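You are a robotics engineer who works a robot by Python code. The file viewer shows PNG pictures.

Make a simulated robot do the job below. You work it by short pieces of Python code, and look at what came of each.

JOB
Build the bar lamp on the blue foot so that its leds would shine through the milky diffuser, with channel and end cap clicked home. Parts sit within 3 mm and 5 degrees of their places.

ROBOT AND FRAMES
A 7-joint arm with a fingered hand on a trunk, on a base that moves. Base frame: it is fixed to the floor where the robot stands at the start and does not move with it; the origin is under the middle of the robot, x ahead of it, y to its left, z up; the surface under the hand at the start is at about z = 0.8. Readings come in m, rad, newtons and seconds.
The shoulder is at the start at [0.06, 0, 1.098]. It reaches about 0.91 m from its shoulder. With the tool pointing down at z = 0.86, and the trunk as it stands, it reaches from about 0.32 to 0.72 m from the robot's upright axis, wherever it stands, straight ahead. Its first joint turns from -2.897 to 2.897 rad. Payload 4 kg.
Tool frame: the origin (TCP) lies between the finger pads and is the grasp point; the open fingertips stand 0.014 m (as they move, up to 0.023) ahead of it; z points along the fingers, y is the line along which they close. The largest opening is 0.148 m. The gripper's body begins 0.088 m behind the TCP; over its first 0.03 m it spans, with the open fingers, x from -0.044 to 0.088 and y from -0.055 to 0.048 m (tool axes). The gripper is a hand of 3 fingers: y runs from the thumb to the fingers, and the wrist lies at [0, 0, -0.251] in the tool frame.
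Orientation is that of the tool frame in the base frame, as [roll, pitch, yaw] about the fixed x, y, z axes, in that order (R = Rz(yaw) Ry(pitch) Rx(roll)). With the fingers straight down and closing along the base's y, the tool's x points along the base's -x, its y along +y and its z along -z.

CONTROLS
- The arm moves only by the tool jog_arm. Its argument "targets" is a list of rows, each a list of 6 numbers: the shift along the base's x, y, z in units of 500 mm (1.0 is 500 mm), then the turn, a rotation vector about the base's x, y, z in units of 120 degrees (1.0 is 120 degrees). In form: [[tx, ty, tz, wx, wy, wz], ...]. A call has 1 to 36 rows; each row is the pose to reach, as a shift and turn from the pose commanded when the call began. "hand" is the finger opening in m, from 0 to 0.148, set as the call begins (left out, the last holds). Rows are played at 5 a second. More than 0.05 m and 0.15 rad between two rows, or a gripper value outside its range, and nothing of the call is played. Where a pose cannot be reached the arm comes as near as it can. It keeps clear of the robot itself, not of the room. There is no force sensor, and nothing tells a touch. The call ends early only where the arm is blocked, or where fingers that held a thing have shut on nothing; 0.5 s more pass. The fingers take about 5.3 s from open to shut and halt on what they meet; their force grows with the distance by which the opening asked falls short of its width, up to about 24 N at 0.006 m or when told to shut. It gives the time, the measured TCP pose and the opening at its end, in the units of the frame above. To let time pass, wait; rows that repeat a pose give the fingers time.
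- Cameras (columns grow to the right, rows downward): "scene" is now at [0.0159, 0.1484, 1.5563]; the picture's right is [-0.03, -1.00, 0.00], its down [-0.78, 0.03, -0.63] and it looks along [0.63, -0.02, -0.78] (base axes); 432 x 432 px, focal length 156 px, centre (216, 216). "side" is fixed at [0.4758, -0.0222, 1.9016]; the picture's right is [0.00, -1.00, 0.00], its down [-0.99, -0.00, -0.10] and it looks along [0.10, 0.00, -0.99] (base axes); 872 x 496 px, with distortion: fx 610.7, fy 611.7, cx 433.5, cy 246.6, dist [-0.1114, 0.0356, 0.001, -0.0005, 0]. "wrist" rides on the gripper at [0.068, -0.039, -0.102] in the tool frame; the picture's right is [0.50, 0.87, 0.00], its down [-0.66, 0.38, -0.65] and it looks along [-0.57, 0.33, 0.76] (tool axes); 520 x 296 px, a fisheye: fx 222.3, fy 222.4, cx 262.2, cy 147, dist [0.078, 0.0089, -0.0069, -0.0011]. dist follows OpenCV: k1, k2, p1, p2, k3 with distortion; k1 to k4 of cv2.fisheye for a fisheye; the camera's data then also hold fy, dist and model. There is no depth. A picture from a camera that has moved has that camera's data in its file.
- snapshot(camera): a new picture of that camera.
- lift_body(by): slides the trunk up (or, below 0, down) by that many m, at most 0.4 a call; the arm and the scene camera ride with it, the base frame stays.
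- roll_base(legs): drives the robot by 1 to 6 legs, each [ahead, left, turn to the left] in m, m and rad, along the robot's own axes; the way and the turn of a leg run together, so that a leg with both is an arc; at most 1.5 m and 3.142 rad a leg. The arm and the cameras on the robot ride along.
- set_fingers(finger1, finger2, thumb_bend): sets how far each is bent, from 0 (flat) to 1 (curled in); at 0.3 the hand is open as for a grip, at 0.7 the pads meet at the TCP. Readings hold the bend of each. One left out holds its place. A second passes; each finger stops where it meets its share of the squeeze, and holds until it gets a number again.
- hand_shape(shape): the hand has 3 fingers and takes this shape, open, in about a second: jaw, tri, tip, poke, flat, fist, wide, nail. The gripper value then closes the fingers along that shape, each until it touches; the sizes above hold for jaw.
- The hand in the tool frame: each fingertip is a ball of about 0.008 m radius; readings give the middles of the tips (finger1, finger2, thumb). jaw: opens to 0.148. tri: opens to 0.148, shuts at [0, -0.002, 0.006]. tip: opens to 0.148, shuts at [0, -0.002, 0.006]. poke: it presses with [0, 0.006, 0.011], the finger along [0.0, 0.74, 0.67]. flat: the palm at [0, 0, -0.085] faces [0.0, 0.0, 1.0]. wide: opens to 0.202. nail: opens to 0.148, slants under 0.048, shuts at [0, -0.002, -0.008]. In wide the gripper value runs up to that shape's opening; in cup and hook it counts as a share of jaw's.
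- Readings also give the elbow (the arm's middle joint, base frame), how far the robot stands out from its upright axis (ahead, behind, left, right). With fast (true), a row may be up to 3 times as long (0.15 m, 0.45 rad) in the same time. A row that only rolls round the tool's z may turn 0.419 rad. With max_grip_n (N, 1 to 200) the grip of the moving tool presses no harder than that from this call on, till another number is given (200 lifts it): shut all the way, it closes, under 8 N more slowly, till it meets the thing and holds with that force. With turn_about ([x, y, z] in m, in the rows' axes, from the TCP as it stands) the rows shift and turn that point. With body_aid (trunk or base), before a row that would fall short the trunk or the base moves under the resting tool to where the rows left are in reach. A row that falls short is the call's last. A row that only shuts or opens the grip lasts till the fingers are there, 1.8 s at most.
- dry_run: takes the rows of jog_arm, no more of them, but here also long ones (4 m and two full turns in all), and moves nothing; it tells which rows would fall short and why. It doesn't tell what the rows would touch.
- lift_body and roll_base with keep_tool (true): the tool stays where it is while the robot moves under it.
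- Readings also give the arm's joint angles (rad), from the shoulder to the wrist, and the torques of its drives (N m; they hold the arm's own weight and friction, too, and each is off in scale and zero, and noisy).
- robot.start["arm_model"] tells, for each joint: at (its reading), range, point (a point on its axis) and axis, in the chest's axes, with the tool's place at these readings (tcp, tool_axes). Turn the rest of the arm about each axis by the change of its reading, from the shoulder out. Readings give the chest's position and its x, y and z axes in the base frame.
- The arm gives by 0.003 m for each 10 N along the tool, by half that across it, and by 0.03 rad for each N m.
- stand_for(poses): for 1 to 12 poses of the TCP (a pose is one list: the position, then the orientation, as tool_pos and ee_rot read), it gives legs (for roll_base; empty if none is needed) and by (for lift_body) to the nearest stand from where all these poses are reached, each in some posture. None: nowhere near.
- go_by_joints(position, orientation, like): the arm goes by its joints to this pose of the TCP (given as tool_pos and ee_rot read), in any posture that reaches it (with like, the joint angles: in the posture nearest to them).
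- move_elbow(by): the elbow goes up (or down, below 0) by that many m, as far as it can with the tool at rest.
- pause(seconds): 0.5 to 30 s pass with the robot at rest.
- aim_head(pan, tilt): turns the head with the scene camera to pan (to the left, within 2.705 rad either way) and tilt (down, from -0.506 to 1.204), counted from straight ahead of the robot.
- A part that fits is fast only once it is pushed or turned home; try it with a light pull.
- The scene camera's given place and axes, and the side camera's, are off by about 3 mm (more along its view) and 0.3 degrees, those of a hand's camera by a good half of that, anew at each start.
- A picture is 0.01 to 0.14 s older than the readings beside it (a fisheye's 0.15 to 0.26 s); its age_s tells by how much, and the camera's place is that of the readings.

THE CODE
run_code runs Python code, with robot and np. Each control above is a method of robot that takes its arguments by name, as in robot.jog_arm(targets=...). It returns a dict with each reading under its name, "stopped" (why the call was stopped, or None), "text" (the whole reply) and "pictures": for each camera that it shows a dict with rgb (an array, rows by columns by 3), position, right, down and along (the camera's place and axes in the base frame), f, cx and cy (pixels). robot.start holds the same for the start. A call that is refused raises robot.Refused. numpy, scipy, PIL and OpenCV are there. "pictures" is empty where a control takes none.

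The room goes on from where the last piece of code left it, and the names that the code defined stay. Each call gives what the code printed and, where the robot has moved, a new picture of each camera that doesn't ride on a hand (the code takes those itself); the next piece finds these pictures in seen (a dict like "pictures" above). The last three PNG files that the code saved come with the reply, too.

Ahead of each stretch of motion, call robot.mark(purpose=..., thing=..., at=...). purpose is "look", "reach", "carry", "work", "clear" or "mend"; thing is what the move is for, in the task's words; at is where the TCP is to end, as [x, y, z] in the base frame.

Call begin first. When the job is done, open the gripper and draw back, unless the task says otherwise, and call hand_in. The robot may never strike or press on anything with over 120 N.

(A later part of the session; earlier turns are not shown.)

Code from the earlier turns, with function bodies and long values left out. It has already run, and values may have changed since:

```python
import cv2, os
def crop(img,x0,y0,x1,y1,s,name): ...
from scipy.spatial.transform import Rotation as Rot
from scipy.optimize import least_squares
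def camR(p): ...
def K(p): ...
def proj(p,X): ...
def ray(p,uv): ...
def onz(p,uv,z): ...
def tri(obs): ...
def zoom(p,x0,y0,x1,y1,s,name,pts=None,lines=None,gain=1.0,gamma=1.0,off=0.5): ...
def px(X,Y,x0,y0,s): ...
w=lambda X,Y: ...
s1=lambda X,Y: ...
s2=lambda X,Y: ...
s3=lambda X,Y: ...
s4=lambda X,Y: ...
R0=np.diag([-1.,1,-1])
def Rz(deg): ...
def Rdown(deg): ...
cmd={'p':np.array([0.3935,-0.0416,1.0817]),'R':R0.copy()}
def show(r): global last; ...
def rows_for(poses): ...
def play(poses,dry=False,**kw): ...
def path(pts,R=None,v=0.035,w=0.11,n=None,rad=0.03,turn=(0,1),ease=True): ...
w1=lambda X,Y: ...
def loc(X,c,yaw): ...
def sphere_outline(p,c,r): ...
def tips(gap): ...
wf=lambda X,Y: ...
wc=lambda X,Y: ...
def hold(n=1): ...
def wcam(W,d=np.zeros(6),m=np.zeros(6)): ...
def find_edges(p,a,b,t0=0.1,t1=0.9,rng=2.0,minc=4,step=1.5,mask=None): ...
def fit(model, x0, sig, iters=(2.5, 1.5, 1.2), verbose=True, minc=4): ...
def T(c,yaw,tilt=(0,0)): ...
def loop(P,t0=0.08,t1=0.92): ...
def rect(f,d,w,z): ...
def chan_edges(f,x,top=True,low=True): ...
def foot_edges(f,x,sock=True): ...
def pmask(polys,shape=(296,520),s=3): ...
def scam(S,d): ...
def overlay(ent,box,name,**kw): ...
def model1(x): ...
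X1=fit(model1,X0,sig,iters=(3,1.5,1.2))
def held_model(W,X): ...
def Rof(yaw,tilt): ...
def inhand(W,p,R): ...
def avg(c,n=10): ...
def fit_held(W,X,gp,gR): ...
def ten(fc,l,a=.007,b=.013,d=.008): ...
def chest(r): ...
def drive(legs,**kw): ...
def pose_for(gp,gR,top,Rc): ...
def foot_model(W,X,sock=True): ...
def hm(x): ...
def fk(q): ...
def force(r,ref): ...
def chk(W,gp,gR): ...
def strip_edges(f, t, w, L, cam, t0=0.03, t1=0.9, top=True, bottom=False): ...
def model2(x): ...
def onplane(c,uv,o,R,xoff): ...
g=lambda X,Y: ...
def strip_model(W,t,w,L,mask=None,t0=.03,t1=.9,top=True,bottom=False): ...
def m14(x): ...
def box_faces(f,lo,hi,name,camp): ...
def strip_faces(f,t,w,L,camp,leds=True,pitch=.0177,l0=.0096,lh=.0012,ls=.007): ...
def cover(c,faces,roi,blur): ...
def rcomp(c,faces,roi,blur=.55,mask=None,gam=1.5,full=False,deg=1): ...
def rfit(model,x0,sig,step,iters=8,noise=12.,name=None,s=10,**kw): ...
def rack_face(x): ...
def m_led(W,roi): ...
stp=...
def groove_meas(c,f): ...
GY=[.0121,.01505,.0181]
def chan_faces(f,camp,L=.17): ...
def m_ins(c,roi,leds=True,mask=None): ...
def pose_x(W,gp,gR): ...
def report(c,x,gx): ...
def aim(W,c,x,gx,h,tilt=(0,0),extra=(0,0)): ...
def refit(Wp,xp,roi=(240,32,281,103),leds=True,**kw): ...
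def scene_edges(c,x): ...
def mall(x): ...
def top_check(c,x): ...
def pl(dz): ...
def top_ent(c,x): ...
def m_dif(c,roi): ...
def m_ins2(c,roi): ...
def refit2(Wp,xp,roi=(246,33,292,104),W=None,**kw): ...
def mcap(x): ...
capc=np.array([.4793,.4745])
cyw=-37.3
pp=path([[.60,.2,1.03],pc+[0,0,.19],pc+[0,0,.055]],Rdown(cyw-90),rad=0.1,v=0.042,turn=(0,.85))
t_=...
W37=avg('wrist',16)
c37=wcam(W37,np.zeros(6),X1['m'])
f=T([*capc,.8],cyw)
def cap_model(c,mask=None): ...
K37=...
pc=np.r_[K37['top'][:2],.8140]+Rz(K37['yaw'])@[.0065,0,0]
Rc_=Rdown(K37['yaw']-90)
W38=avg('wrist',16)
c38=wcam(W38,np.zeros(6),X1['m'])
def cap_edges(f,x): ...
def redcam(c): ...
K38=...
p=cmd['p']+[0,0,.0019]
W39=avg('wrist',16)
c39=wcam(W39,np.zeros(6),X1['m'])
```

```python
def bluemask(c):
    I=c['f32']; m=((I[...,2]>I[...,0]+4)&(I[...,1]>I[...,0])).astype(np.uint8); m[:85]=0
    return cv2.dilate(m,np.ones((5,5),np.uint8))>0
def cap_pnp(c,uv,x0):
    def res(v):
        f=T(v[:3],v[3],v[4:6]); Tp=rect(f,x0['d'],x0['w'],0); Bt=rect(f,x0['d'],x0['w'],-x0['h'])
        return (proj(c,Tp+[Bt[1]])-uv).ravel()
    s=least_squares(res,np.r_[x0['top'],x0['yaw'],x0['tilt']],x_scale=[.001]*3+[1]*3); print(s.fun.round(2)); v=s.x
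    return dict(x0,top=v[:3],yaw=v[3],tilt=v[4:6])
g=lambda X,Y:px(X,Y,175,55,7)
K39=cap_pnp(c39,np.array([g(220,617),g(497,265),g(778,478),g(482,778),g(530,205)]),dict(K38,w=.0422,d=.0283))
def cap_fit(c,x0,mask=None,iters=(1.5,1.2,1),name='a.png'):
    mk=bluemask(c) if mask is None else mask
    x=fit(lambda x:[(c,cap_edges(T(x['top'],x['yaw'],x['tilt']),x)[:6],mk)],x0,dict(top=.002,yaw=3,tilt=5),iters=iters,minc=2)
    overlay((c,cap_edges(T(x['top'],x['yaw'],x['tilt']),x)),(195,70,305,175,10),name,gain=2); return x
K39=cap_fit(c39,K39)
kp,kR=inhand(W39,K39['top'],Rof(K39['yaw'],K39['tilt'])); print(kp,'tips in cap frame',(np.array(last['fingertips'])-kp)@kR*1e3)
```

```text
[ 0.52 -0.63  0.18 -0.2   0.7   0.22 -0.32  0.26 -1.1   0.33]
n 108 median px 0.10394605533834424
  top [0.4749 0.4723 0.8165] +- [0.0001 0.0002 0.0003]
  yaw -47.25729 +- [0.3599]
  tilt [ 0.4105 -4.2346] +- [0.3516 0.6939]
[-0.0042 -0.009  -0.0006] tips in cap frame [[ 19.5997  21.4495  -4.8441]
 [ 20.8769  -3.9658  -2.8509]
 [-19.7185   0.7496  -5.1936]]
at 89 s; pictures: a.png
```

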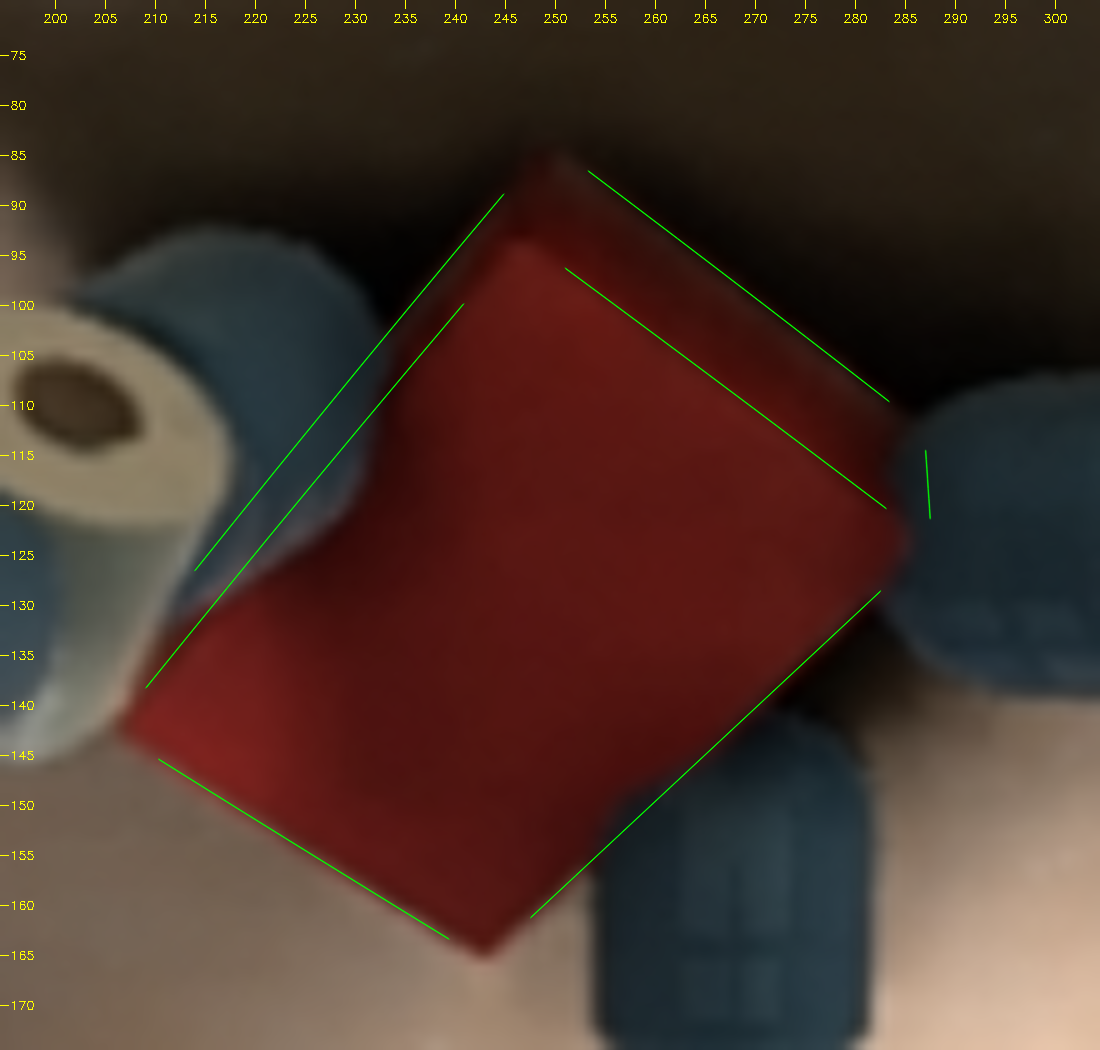

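```python
CHk=np.array([.7166,-.2497,.9928])
pk,Rk=pose_for(kp,kR,CHk+[0,0,.0128+.025],Rz(16.4)); print(pk)
robot.mark(purpose='carry',thing='end cap',at=list(pk-[0,0,.035]))
mid=np.array([0.665,-0.06,1.05])
pp=path([cmd['p']+[0,0,.2],[.60,.2,1.04],mid],Rk,rad=0.1,v=0.036,turn=(.15,1)); 
print(robot.dry_run(targets=[[float(x) for x in r_] for r_ in rows_for(pp+[(pk,Rk)])])['text'], np.linalg.norm(pk-Rk[:,2]*.251-np.array(last['chest position'])-[.06,0,0]))
r=play(pp)
W40=avg('wrist',16); c40=wcam(W40,np.zeros(6),X1['m'])
K40=cap_fit(c40,dict(K39,**pose_x(W40,kp,kR)),iters=(3,2,1.2,1))
kp,kR=inhand(W40,K40['top'],Rof(K40['yaw'],K40['tilt'])); print(kp,'tips in cap frame',(np.array(last['fingertips'])-kp)@kR*1e3)
```

```text
[ 0.7229 -0.2421  1.0293]
every row is in reach
fingertips at the last pose, as now bent (base frame): [[0.728, -0.222, 1.026], [0.737, -0.246, 1.028], [0.696, -0.253, 1.026]] 0.6543180957966439
t 94.7 stopped None pos [0.6644, -0.0595, 1.0505] err mm [-0.6  0.5  0.5] rot err mrad [-5.4  1.3  0.4] gap 0.0358
  q [-0.206, 0.71, -0.38, 1.279, 0.216, 1.264, -0.613] tq [-0.22, -18.54, -1.4, -5.21, -0.02, 0.12, 0.06] chest [0.0691, -0.0399, 1.1504]
  tips [[0.0127, 0.0084, 0.0033], [-0.021, 0.0109, 0.004], [0.0012, -0.0209, 0.0033]] [0.67, 0.62, 0.61]
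n 18 median px 0.31088449145817354
  top [ 0.6604 -0.0676  1.0515] +- [0.0006 0.0005 0.001 ]
  yaw 17.1168 +- [1.8637]
  tilt [-6.8635  1.2158] +- [1.4851 1.6436]
[-0.0049 -0.0075 -0.001 ] tips in cap frame [[ 12.9832  20.1304  -2.7157]
 [ 20.2337 -12.5299  -7.529 ]
 [-14.331    4.4919  -3.0446]]
at 95 s; pictures: scene, side, a.png
```

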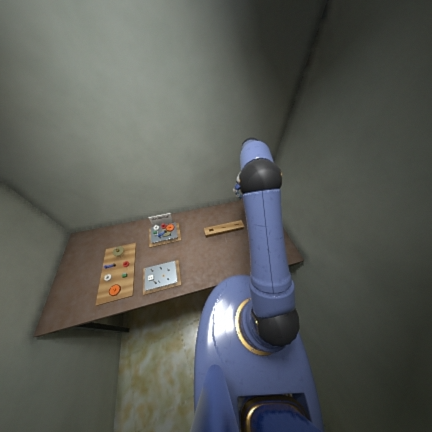

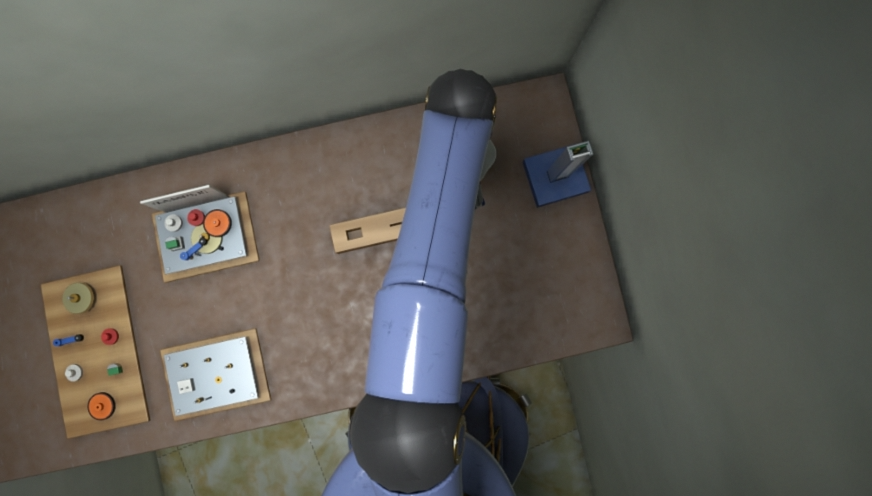

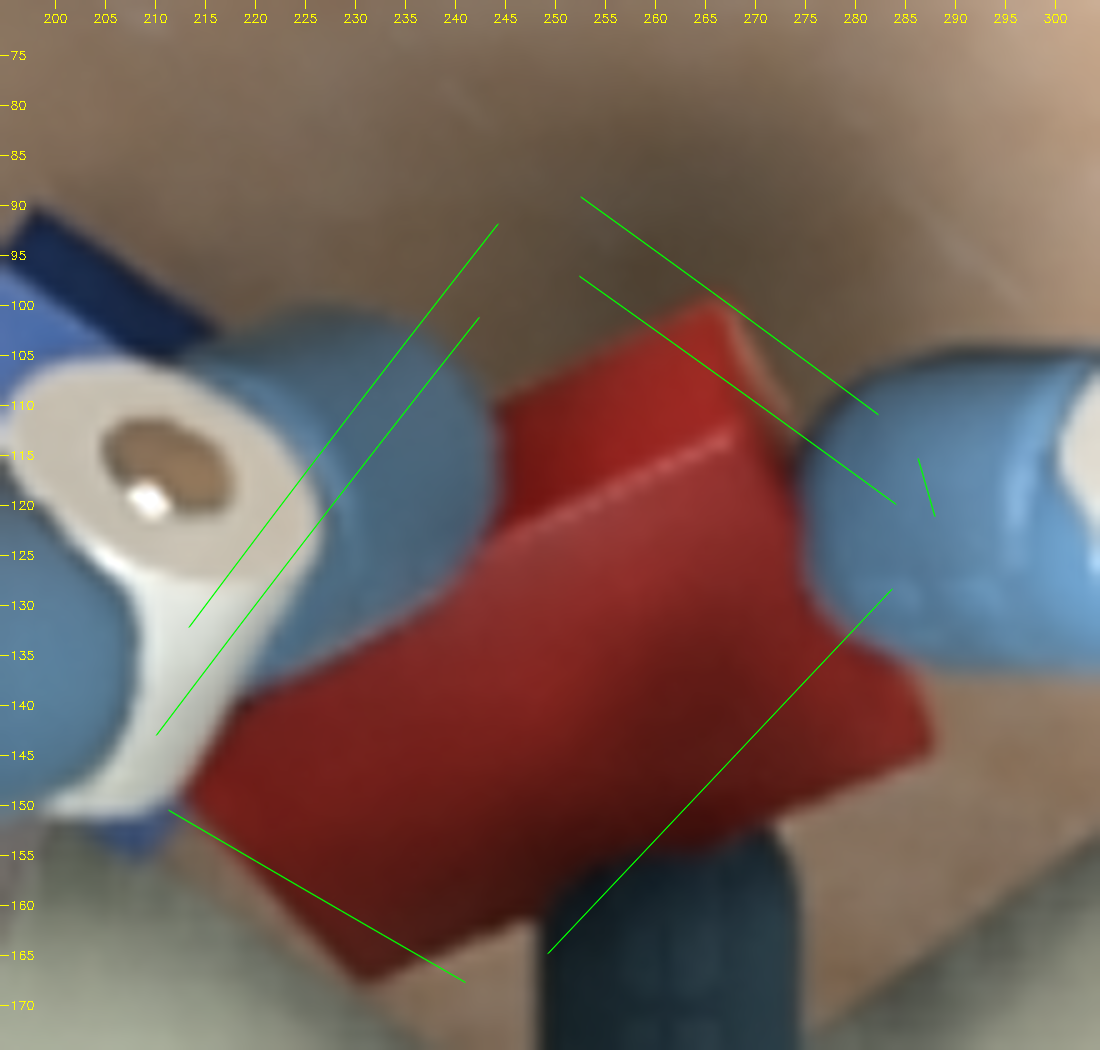

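```python
g=lambda X,Y:px(X,Y,195,70,10)
def cap_pnp2(c,idx,uv,x0):
    def res(v):
        f=T(v[:3],v[3],v[4:6]); P=rect(f,x0['d'],x0['w'],0)+rect(f,x0['d'],x0['w'],-x0['h'])
        return (proj(c,[P[i] for i in idx])-uv).ravel()
    s=least_squares(res,np.r_[x0['top'],x0['yaw'],x0['tilt']],x_scale=[.001]*3+[1]*3); print(s.fun.round(2)); v=s.x
    return dict(x0,top=v[:3],yaw=v[3],tilt=v[4:6])
K40=cap_pnp2(c40,[1,2,3,5],np.array([g(738,430),g(945,752),g(362,990),g(718,293)]),dict(K39,top=np.array([.66,-.065,1.05]),yaw=-12.,tilt=np.zeros(2)))
mk=np.zeros((296,520),np.uint8); cv2.fillPoly(mk,[np.int32([(190,100),(230,100),(228,126),(219,141),(214,151),(210,158),(190,158)])],1)
K40=cap_fit(c40,K40,mask=bluemask(c40)|(mk>0),iters=(2,1.2,1))
kp,kR=inhand(W40,K40['top'],Rof(K40['yaw'],K40['tilt'])); print(kp,'tips in cap frame',(np.array(last['fingertips'])-kp)@kR*1e3)
W40b=avg('wrist',16); print(np.abs(W40b['f32']-W40['f32'])[95:170,205:295].mean(), np.abs(W40b['f32']-W40['f32'])[20:90,205:295].mean())
zoom(c40,0,0,520,296,3,'b.png',gain=1.3)
pk,Rk=pose_for(kp,kR,CHk+[0,0,.0128+.02],Rz(16.4)); print(pk,Rk,np.degrees(Rot.from_matrix(Rk@R0.T).as_rotvec()))
```

```text
[ 0.04 -0.06  0.1   0.03 -0.04 -0.06 -0.11  0.09]
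n 63 median px 0.10292252833352711
  top [ 0.6658 -0.0706  1.0504] +- [0.0003 0.0003 0.0006]
  yaw -7.39956 +- [0.6497]
  tilt [-4.1144  8.7273] +- [1.0164 0.608 ]
[-0.0099 -0.0039 -0.0002] tips in cap frame [[ -1.5957  25.7344  -2.704 ]
 [ 18.7118  -1.2845  -2.5832]
 [-19.9551   0.2916  -5.2209]]
0.6119074 0.8931581
[ 0.7117 -0.2403  1.0256] [[-0.7545  0.6521  0.0739]
 [ 0.656   0.7525  0.0586]
 [-0.0174  0.0927 -0.9955]] [  4.7355  -2.8565 -40.9279]
at 95 s; pictures: a.png, b.png
```

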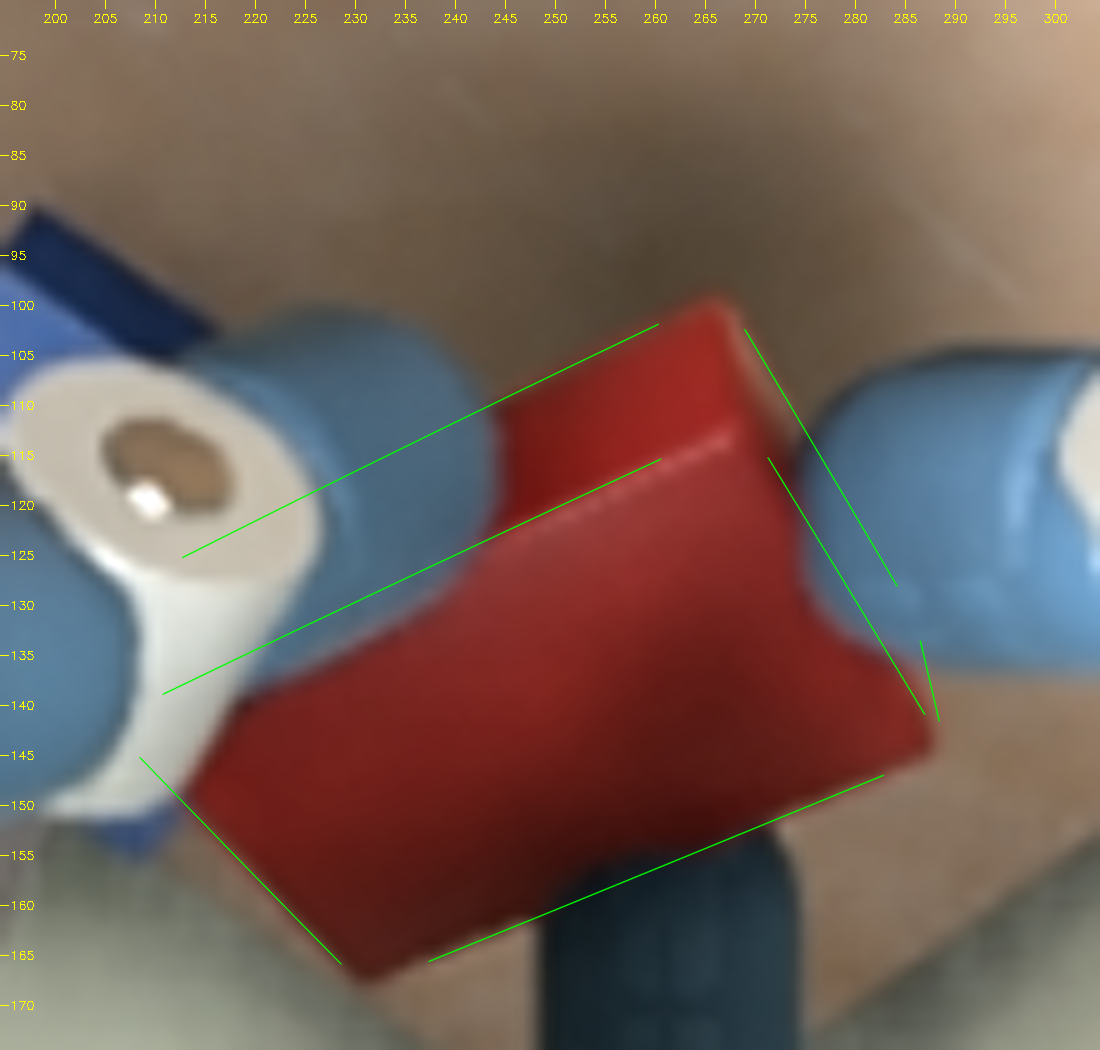

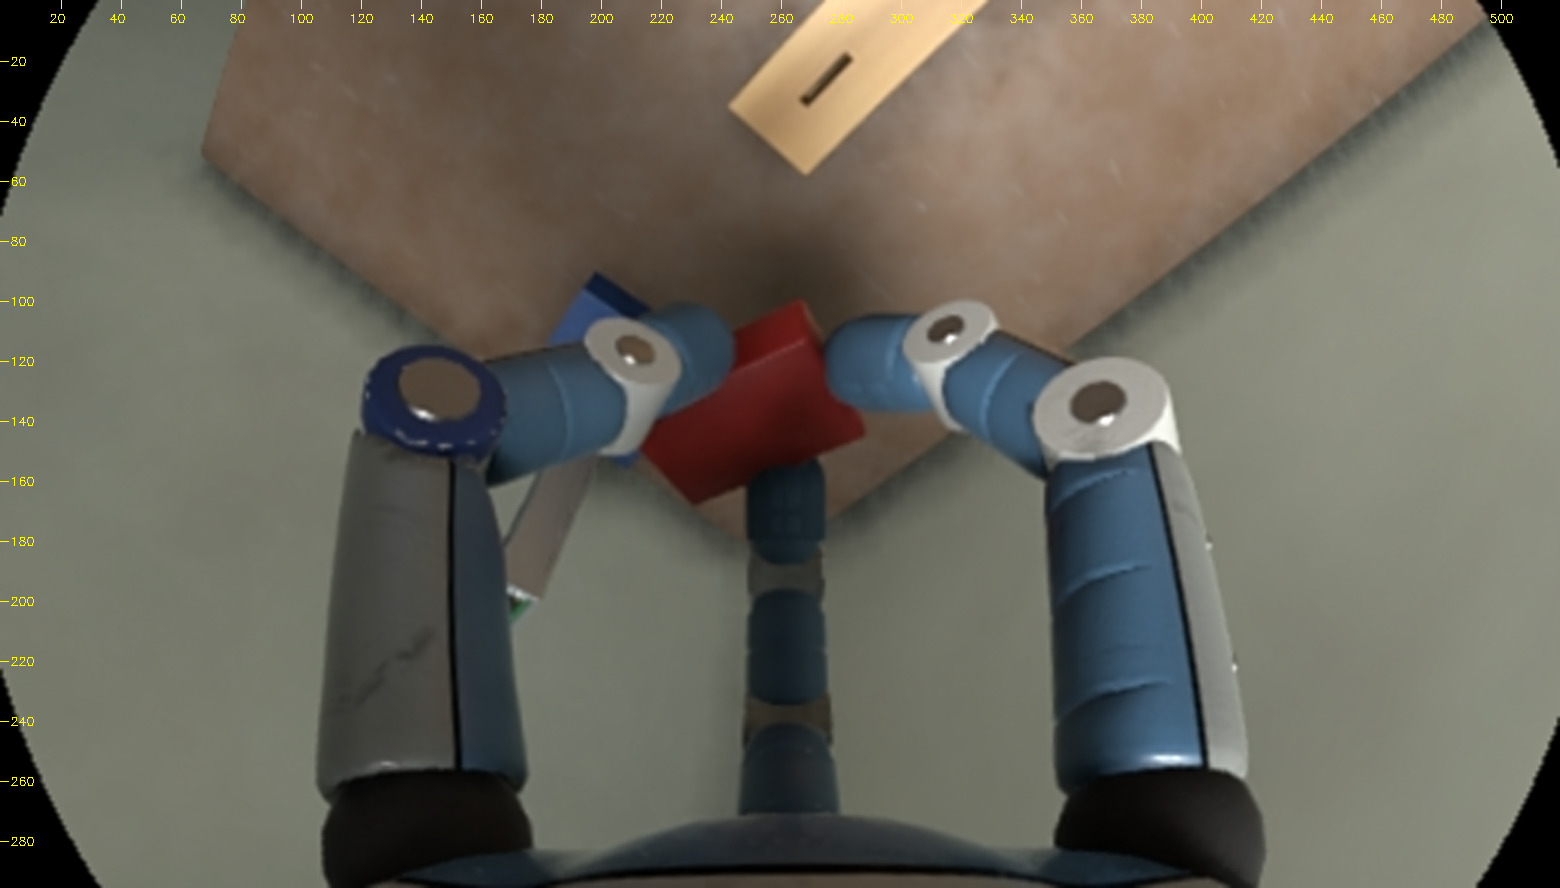

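```python
pp=path([pk+[-.003,.012,.022],pk+[0,0,.002]],Rk,rad=0.03,v=0.028,turn=(0,.85))+[(pk,Rk)]; play(pp,dry=True)
r=play(pp); ref=r
def fmask(c):
    return bluemask(c)|(mk>0)
W41=avg('wrist',16); c41=wcam(W41,np.zeros(6),X1['m'])
K41=cap_fit(c41,dict(K40,**pose_x(W41,kp,kR)),mask=fmask(c41),iters=(3,2,1.2,1))
kp1,kR1=inhand(W41,K41['top'],Rof(K41['yaw'],K41['tilt'])); print(kp1,'tips in cap frame',(np.array(last['fingertips'])-kp1)@kR1*1e3)
f=T(CHk,16.4)
zoom(c41,190,15,320,175,7,'b.png',gain=1.5,lines=[rect(f,.0221,.0362,z)+[f(-.011,-.0181,z)] for z in(0,-.17)])
```

```text
every row is in reach
fingertips at the last pose, as now bent (base frame): [[0.707, -0.224, 1.024], [0.734, -0.244, 1.024], [0.697, -0.255, 1.021]]
t 97.4 stopped None pos [0.7108, -0.2399, 1.0261] err mm [-0.9  0.4  0.5] rot err mrad [-0.2  3.3  4. ] gap 0.0358
  q [0.243, 0.897, -0.258, 0.984, 0.298, 1.246, -1.353] tq [-0.04, -20.98, -0.97, -5.41, 0.11, -0.02, 0.05] chest [0.069, -0.0399, 1.1507]
  tips [[0.0127, 0.0084, 0.0033], [-0.021, 0.0109, 0.004], [0.0012, -0.0209, 0.0033]] [0.67, 0.62, 0.61]
n 63 median px 0.10663464654708713
  top [ 0.717  -0.25    1.0252] +- [0.0004 0.0001 0.0005]
  yaw 16.03446 +- [0.593]
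  tilt [0.5955 0.4136] +- [0.7381 0.5726]
[-0.0103 -0.0038  0.0002] tips in cap frame [[ -2.054   26.0586  -2.6042]
 [ 18.423   -0.8268  -2.056 ]
 [-20.233    0.4737  -4.9866]]
at 97 s; pictures: scene, side, a.png, b.png
```

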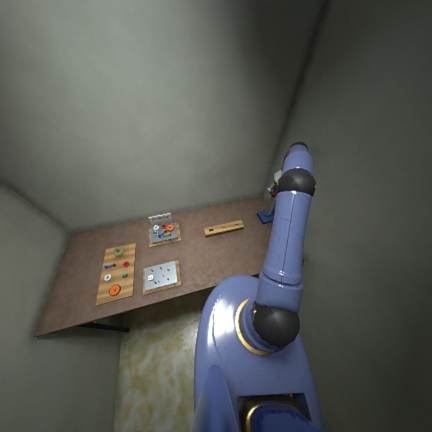

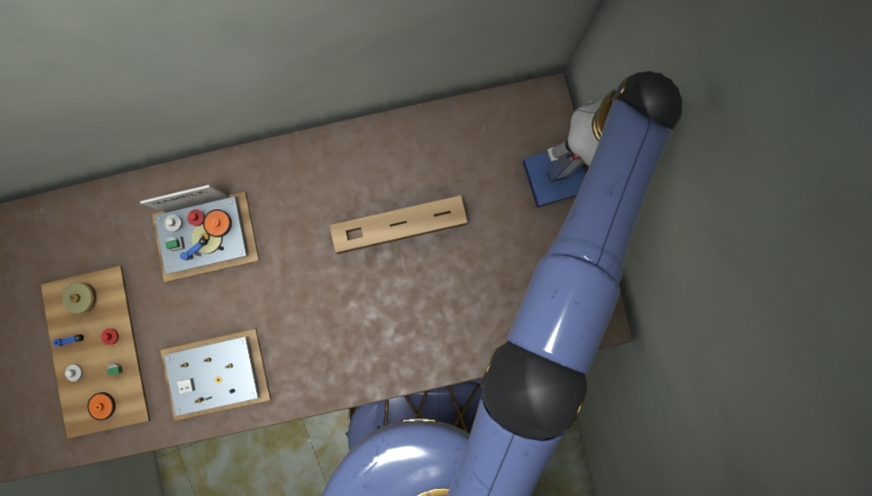

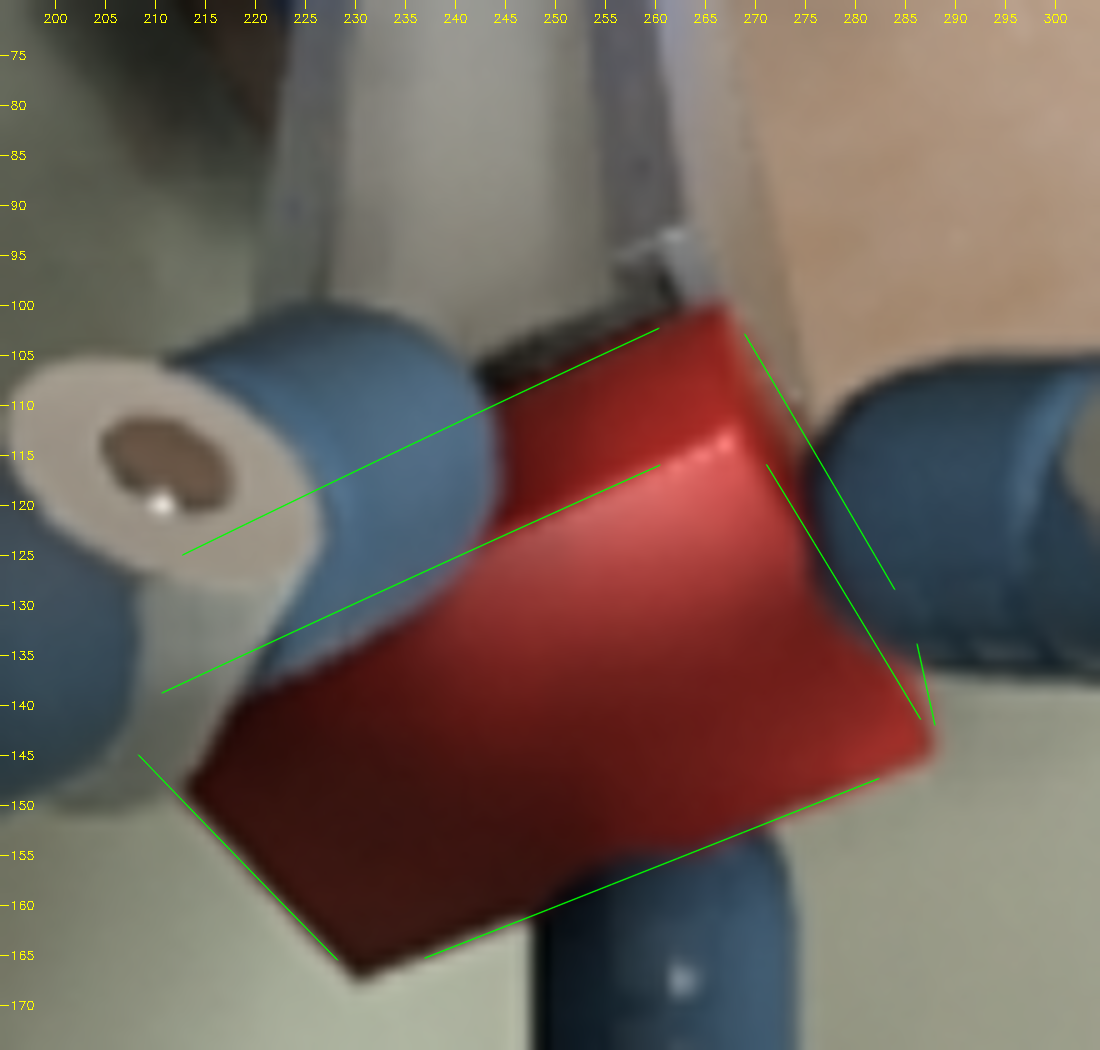

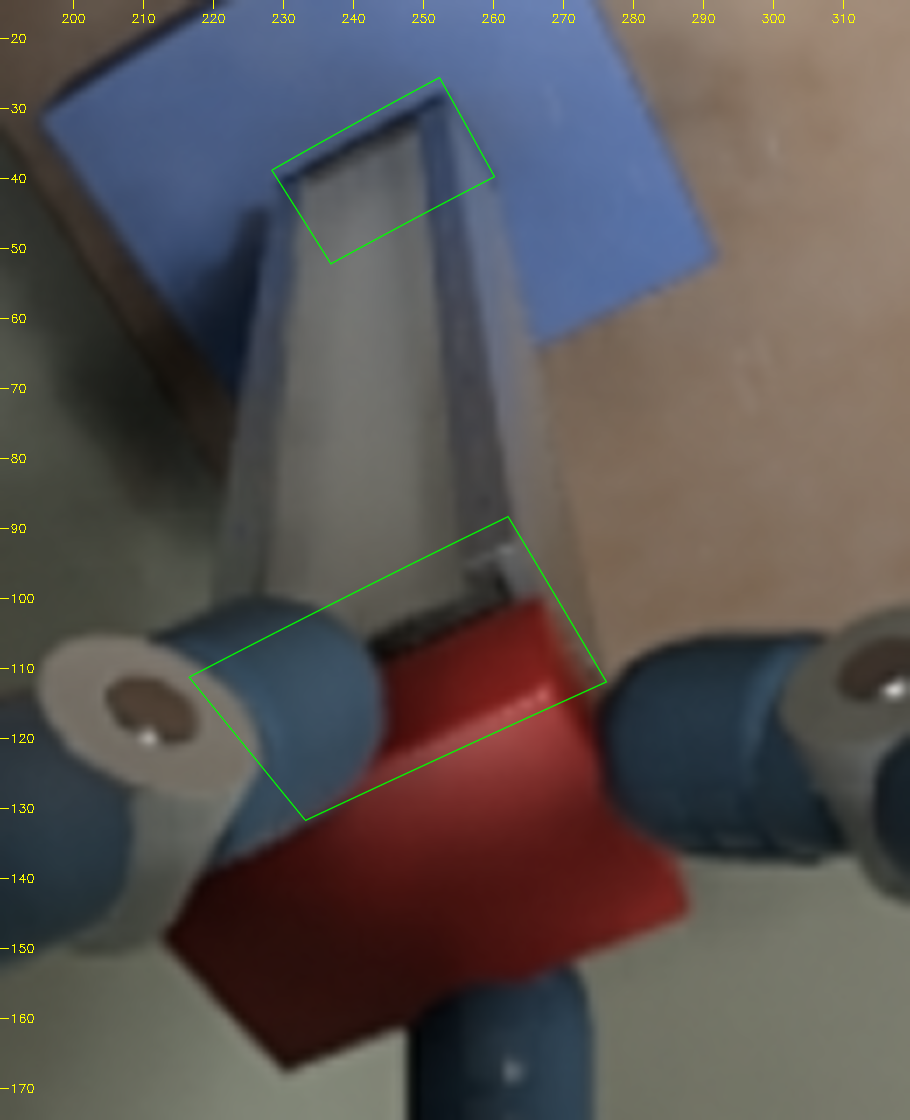

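```python
def ch_edges(x,top=True,t0=.1):
    f=T(x['ch'],x['cyaw'],x['ct']); D,Wd,L=.0221,.0362,.17
    E=[(f(a,b,0),f(a,b,-L),t,.93) for a,b,t in((-D/2,-Wd/2,t0+.1),(-D/2,Wd/2,t0),(D/2,Wd/2,t0),(-D/2,GY[0],t0),(-D/2,-GY[0],t0+.1))][:4]
    E+=[(f(-D/2,-Wd/2,-L),f(-D/2,Wd/2,-L),.1,.9)]
    if top: E+=[(f(-D/2,GY[0],0),f(-D/2,Wd/2,0),.2,.8)]
    ff=T(f(x['fo'][0],x['fo'][1],-L),x['cyaw']+x['fy'],x['ct']); P=rect(ff,.0895,.0995,0)
    return E+[(P[0],P[1],.05,.4),(P[1],P[2],.1,.95),(P[2],P[3],.05,.33),(P[3],P[0],.4,.95)]
def ch_fit(c,x0,top=True,t0=.1,iters=(2,1.2,1),zs=.001):
    x=fit(lambda x:[(c,ch_edges(x,top,t0),None)],x0,dict(ch=np.array([.003,.003,zs]),cyaw=1,ct=.3,fo=.0004,fy=.3),iters=iters,minc=3)
    overlay((c,ch_edges(x,top,t0)),(190,5,300,125,9),'b.png',gain=1.5); return x
G41=ch_fit(c41,dict(ch=CHk+[.003,0,.0003],cyaw=16.4,ct=np.zeros(2),fo=np.zeros(2),fy=0.))
def mcap2(x):
    out=[]
    for c,k,roi,m in((c37,'c1',(224,48,290,118),None),(c38,'c2',(212,72,299,160),bluemask(c38))):
        f=T([*x[k],x['z0']-(0 if k=='c1' else .0019)],x['yaw']+(0 if k=='c1' else -.2))
        out.append((c,box_faces(f,(-x['d']/2,-x['w']/2,0),(x['d']/2,x['w']/2,x['h']),'c',c['position']),roi,m))
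    return out
stp.update(c1=.0002,c2=.0002)
Kd=rfit(mcap2,dict(c1=K37['top'][:2],c2=K38['top'][:2],z0=.799,yaw=-38.4,d=.0283,w=.042,h=.0128,blur=.7),dict(c1=.002,c2=.002,yaw=2,d=.001,w=.001,h=.002,blur=.2),stp,name='c.png',s=6,deg=2)
```

```text
n 224 median px 0.10600923202022125
  ch [ 0.719  -0.2494  0.9927] +- [0.0003 0.0001 0.0005]
  cyaw 15.80847 +- [0.2603]
  ct [-0.0816 -0.018 ] +- [0.0929 0.1159]
  fo [-0.0001  0.    ] +- [0.0002 0.0002]
  fy -0.02862 +- [0.2482]
it 6 rms 4.48760273216616
  c1 [484.   472.17] +- [0.12 0.22]
  c2 [484.32 474.49] +- [0.09 0.31]
  yaw -36.13 +- [0.22]
  d 35.05 +- [0.21]
  w 42.38 +- [0.3]
  h 18.48 +- [0.46]
  blur 4.46 +- [0.07]
at 97 s; pictures: b.png, c.png
```

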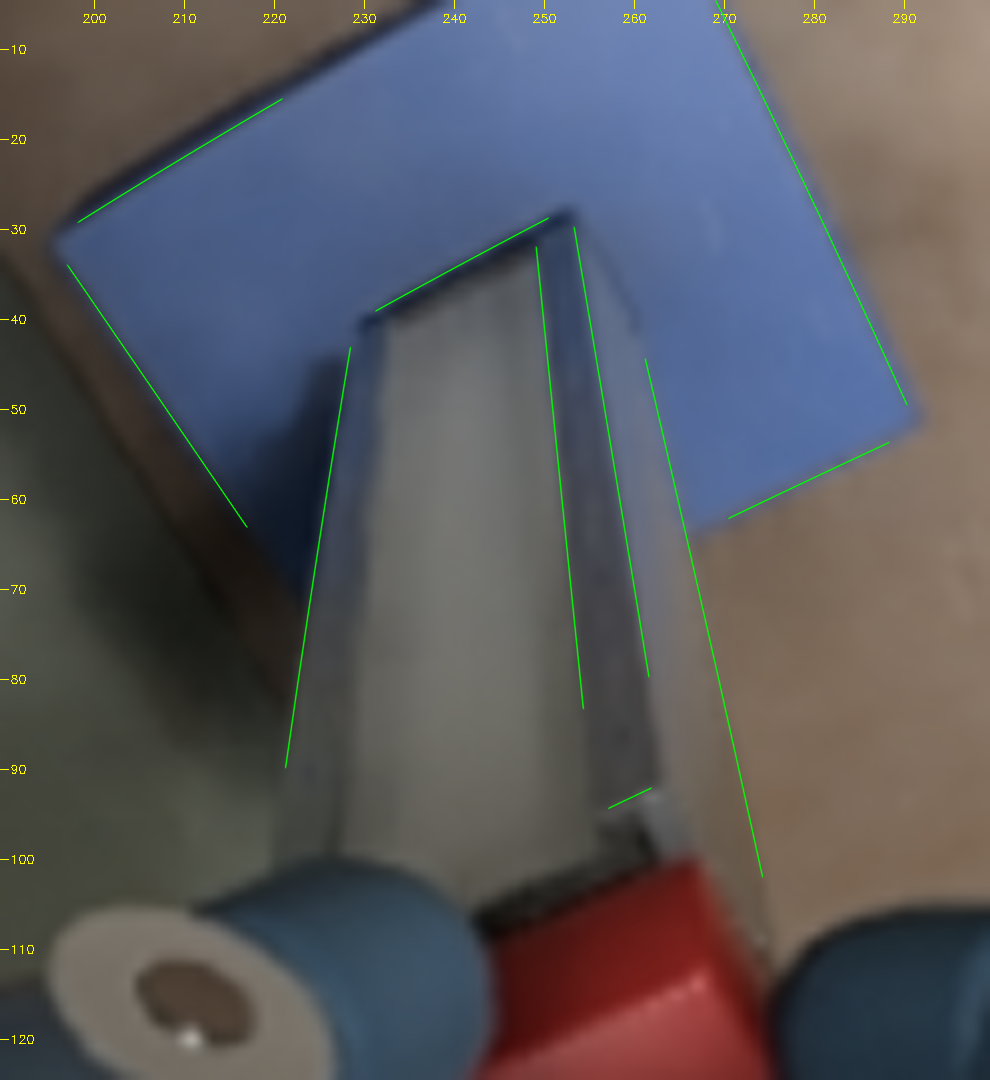

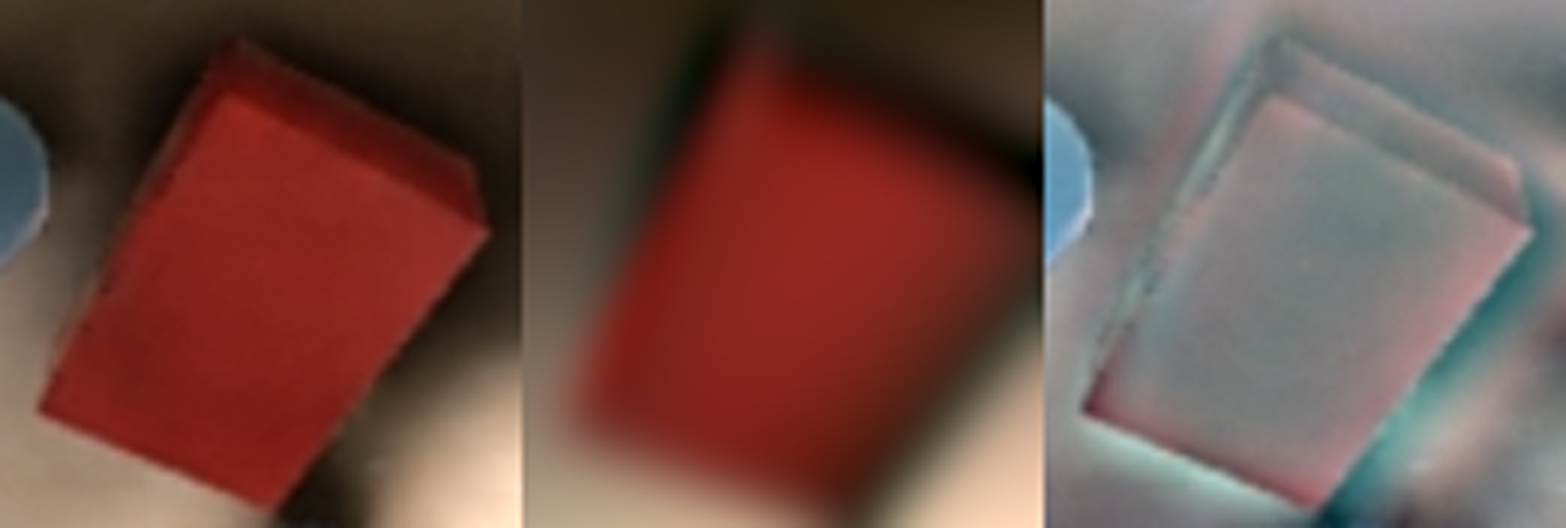

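```python
Cs=[(c38,K38,bluemask(c38)),(c39,K39,bluemask(c39)),(c40,K40,fmask(c40)),(c41,K41,fmask(c41))]
def mcap3(x):
    out=[]
    for i,(c,_,m) in enumerate(Cs):
        y=dict(d=x['d'],w=x['d']+x['dw'],h=x['h']); top=x[f't{i}']+([0,0,x['h']-.0128] if i==0 else 0)
        out.append((c,cap_edges(T(top,x[f'y{i}'],x[f'l{i}']),y)[:6],m))
    return out
x0=dict(d=.0282,dw=.0141,h=.0128); s=dict(d=.001,dw=.0002,h=.001)
for i,(c,k,m) in enumerate(Cs):
    x0.update({f't{i}':k['top'].copy(),f'y{i}':k['yaw'],f'l{i}':k['tilt']}); s.update({f't{i}':.002 if i else np.array([.002,.002,.0007]),f'y{i}':2,f'l{i}':3 if i else .2})
x0['t0'][2]=.8102
KJ=fit(mcap3,x0,s,iters=(1.3,1,1),minc=2)
K41=dict(top=KJ['t3'],yaw=KJ['y3'],tilt=KJ['l3'],d=KJ['d'],w=KJ['d']+KJ['dw'],h=KJ['h'])
def cap_report(c,k,g):
    b=T(k['top'],k['yaw'],k['tilt'])(0,0,-k['h']); d=b-c['position']; d=d/-d[2]; hit=b+d*(b[2]-g['ch'][2])
    print('cap rim rel channel top',loc(b,g['ch'],g['cyaw'])*1e3,'ray hit',loc(hit,g['ch'],g['cyaw'])*1e3,'dyaw',k['yaw']-g['cyaw'],'tilt',k['tilt']-g['ct'],'ray',d@Rz(g['cyaw'])); return b,d
cap_report(c41,K41,G41)
kp1,kR1=inhand(W41,K41['top'],Rof(K41['yaw'],K41['tilt'])); print(kp1,'tips in cap frame',(np.array(last['fingertips'])-kp1)@kR1*1e3)
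kp0,kR0=inhand(W40,KJ['t2'],Rof(KJ['y2'],KJ['l2'])); print(pose_x(W41,kp0,kR0))
```

```text
n 382 median px 0.10712333875499255
  d 0.0284 +- [0.0002]
  dw 0.01374 +- [0.0001]
  h 0.01258 +- [0.0002]
  t0 [0.4799 0.4733 0.8097] +- [0.0001 0.0004 0.0006]
  y0 -38.79981 +- [0.2831]
  l0 [ 0.2052 -0.0126] +- [0.1829 0.1912]
  t1 [0.475  0.4725 0.8168] +- [0.0001 0.0004 0.0006]
  y1 -47.42792 +- [0.3617]
  l1 [ 0.5668 -3.9551] +- [0.4104 0.6884]
  t2 [ 0.6659 -0.0705  1.0502] +- [0.0004 0.0004 0.0007]
  y2 -7.93283 +- [0.6688]
  l2 [-4.9195  8.7982] +- [1.0487 0.6245]
  t3 [ 0.7168 -0.2499  1.0254] +- [0.0006 0.0002 0.0007]
  y3 16.00858 +- [0.651]
  l3 [0.6   0.776] +- [0.7798 0.629 ]
cap rim rel channel top [[-2.4063  0.1863 20.1377]] ray hit [[12.3824 -7.5285  0.    ]] dyaw 0.20011386900616301 tilt [0.6816 0.7939] ray [ 0.7344 -0.3831 -1.    ]
[-0.0102 -0.0039  0.    ] tips in cap frame [[ -1.8817  25.9779  -2.8166]
 [ 18.6045  -0.8975  -2.1368]
 [-20.0329   0.384   -5.3117]]
{'top': array([ 0.7167, -0.2496,  1.0254]), 'yaw': np.float64(15.815274858448843), 'tilt': array([-0.7215,  0.1106])}
at 97 s; pictures: none, as the robot has not moved
```

```python
b,d=cap_report(c41,K41,G41)
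p=cmd['p']+(G41['ch']-d*.0022)-b
r=play(path([p],v=0.005)); print(force(r,ref))
def cap_look(Wp,Kp,Gp,t0=.12):
    W=avg('wrist',20); c=wcam(W,np.zeros(6),X1['m'])
    K_=cap_fit(c,dict(Kp,**pose_x(W,*inhand(Wp,Kp['top'],Rof(Kp['yaw'],Kp['tilt'])))),mask=fmask(c),iters=(2,1.2,1))
    G=ch_fit(c,Gp,False,t0,zs=.0007 if t0<.2 else .005); cap_report(c,K_,G); print('in hand',inhand(W,K_['top'],np.eye(3))[0]*1e3); return W,c,K_,G
W42,c42,K42,G42=cap_look(W41,K41,G41)
```

```text
cap rim rel channel top [[-2.4063  0.1863 20.1377]] ray hit [[12.3824 -7.5285  0.    ]] dyaw 0.20011386900616301 tilt [0.6816 0.7939] ray [ 0.7344 -0.3831 -1.    ]
t 98.9 stopped None pos [0.711, -0.2381, 1.0075] err mm [-1.2  1.4 -0.2] rot err mrad [-0.2  3.3  4. ] gap 0.0351
  q [0.241, 0.915, -0.253, 1.011, 0.3, 1.204, -1.356] tq [-0.01, -20.58, -0.68, -5.54, 0.21, -0.06, 0.01] chest [0.0689, -0.0399, 1.1507]
  tips [[0.0127, 0.0084, 0.0033], [-0.021, 0.0109, 0.004], [0.0004, -0.0214, 0.0041]] [0.67, 0.62, 0.61]
[-0.3883 -0.2399  0.4565]
n 66 median px 0.1048275373902973
  top [ 0.7171 -0.2493  1.0075] +- [0.0004 0.0001 0.0005]
  yaw 16.89053 +- [0.4965]
  tilt [0.7262 0.3379] +- [0.6123 0.5514]
n 229 median px 0.10305100440701899
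  ch [ 0.7192 -0.2494  0.9923] +- [0.0005 0.0001 0.0005]
  cyaw 15.81949 +- [0.2493]
  ct [-0.0689 -0.0916] +- [0.1076 0.1838]
  fo [-0.0001 -0.    ] +- [0.0002 0.0002]
  fy -0.05604 +- [0.242]
cap rim rel channel top [[-2.0173  0.7787  2.6172]] ray hit [[-0.1005 -0.2285  0.    ]] dyaw 1.0710389644763936 tilt [0.7951 0.4295] ray [ 0.7324 -0.3848 -1.    ]
in hand [-10.1767  -4.2715  -0.0405]
at 99 s; pictures: scene, side, a.png, b.png
```

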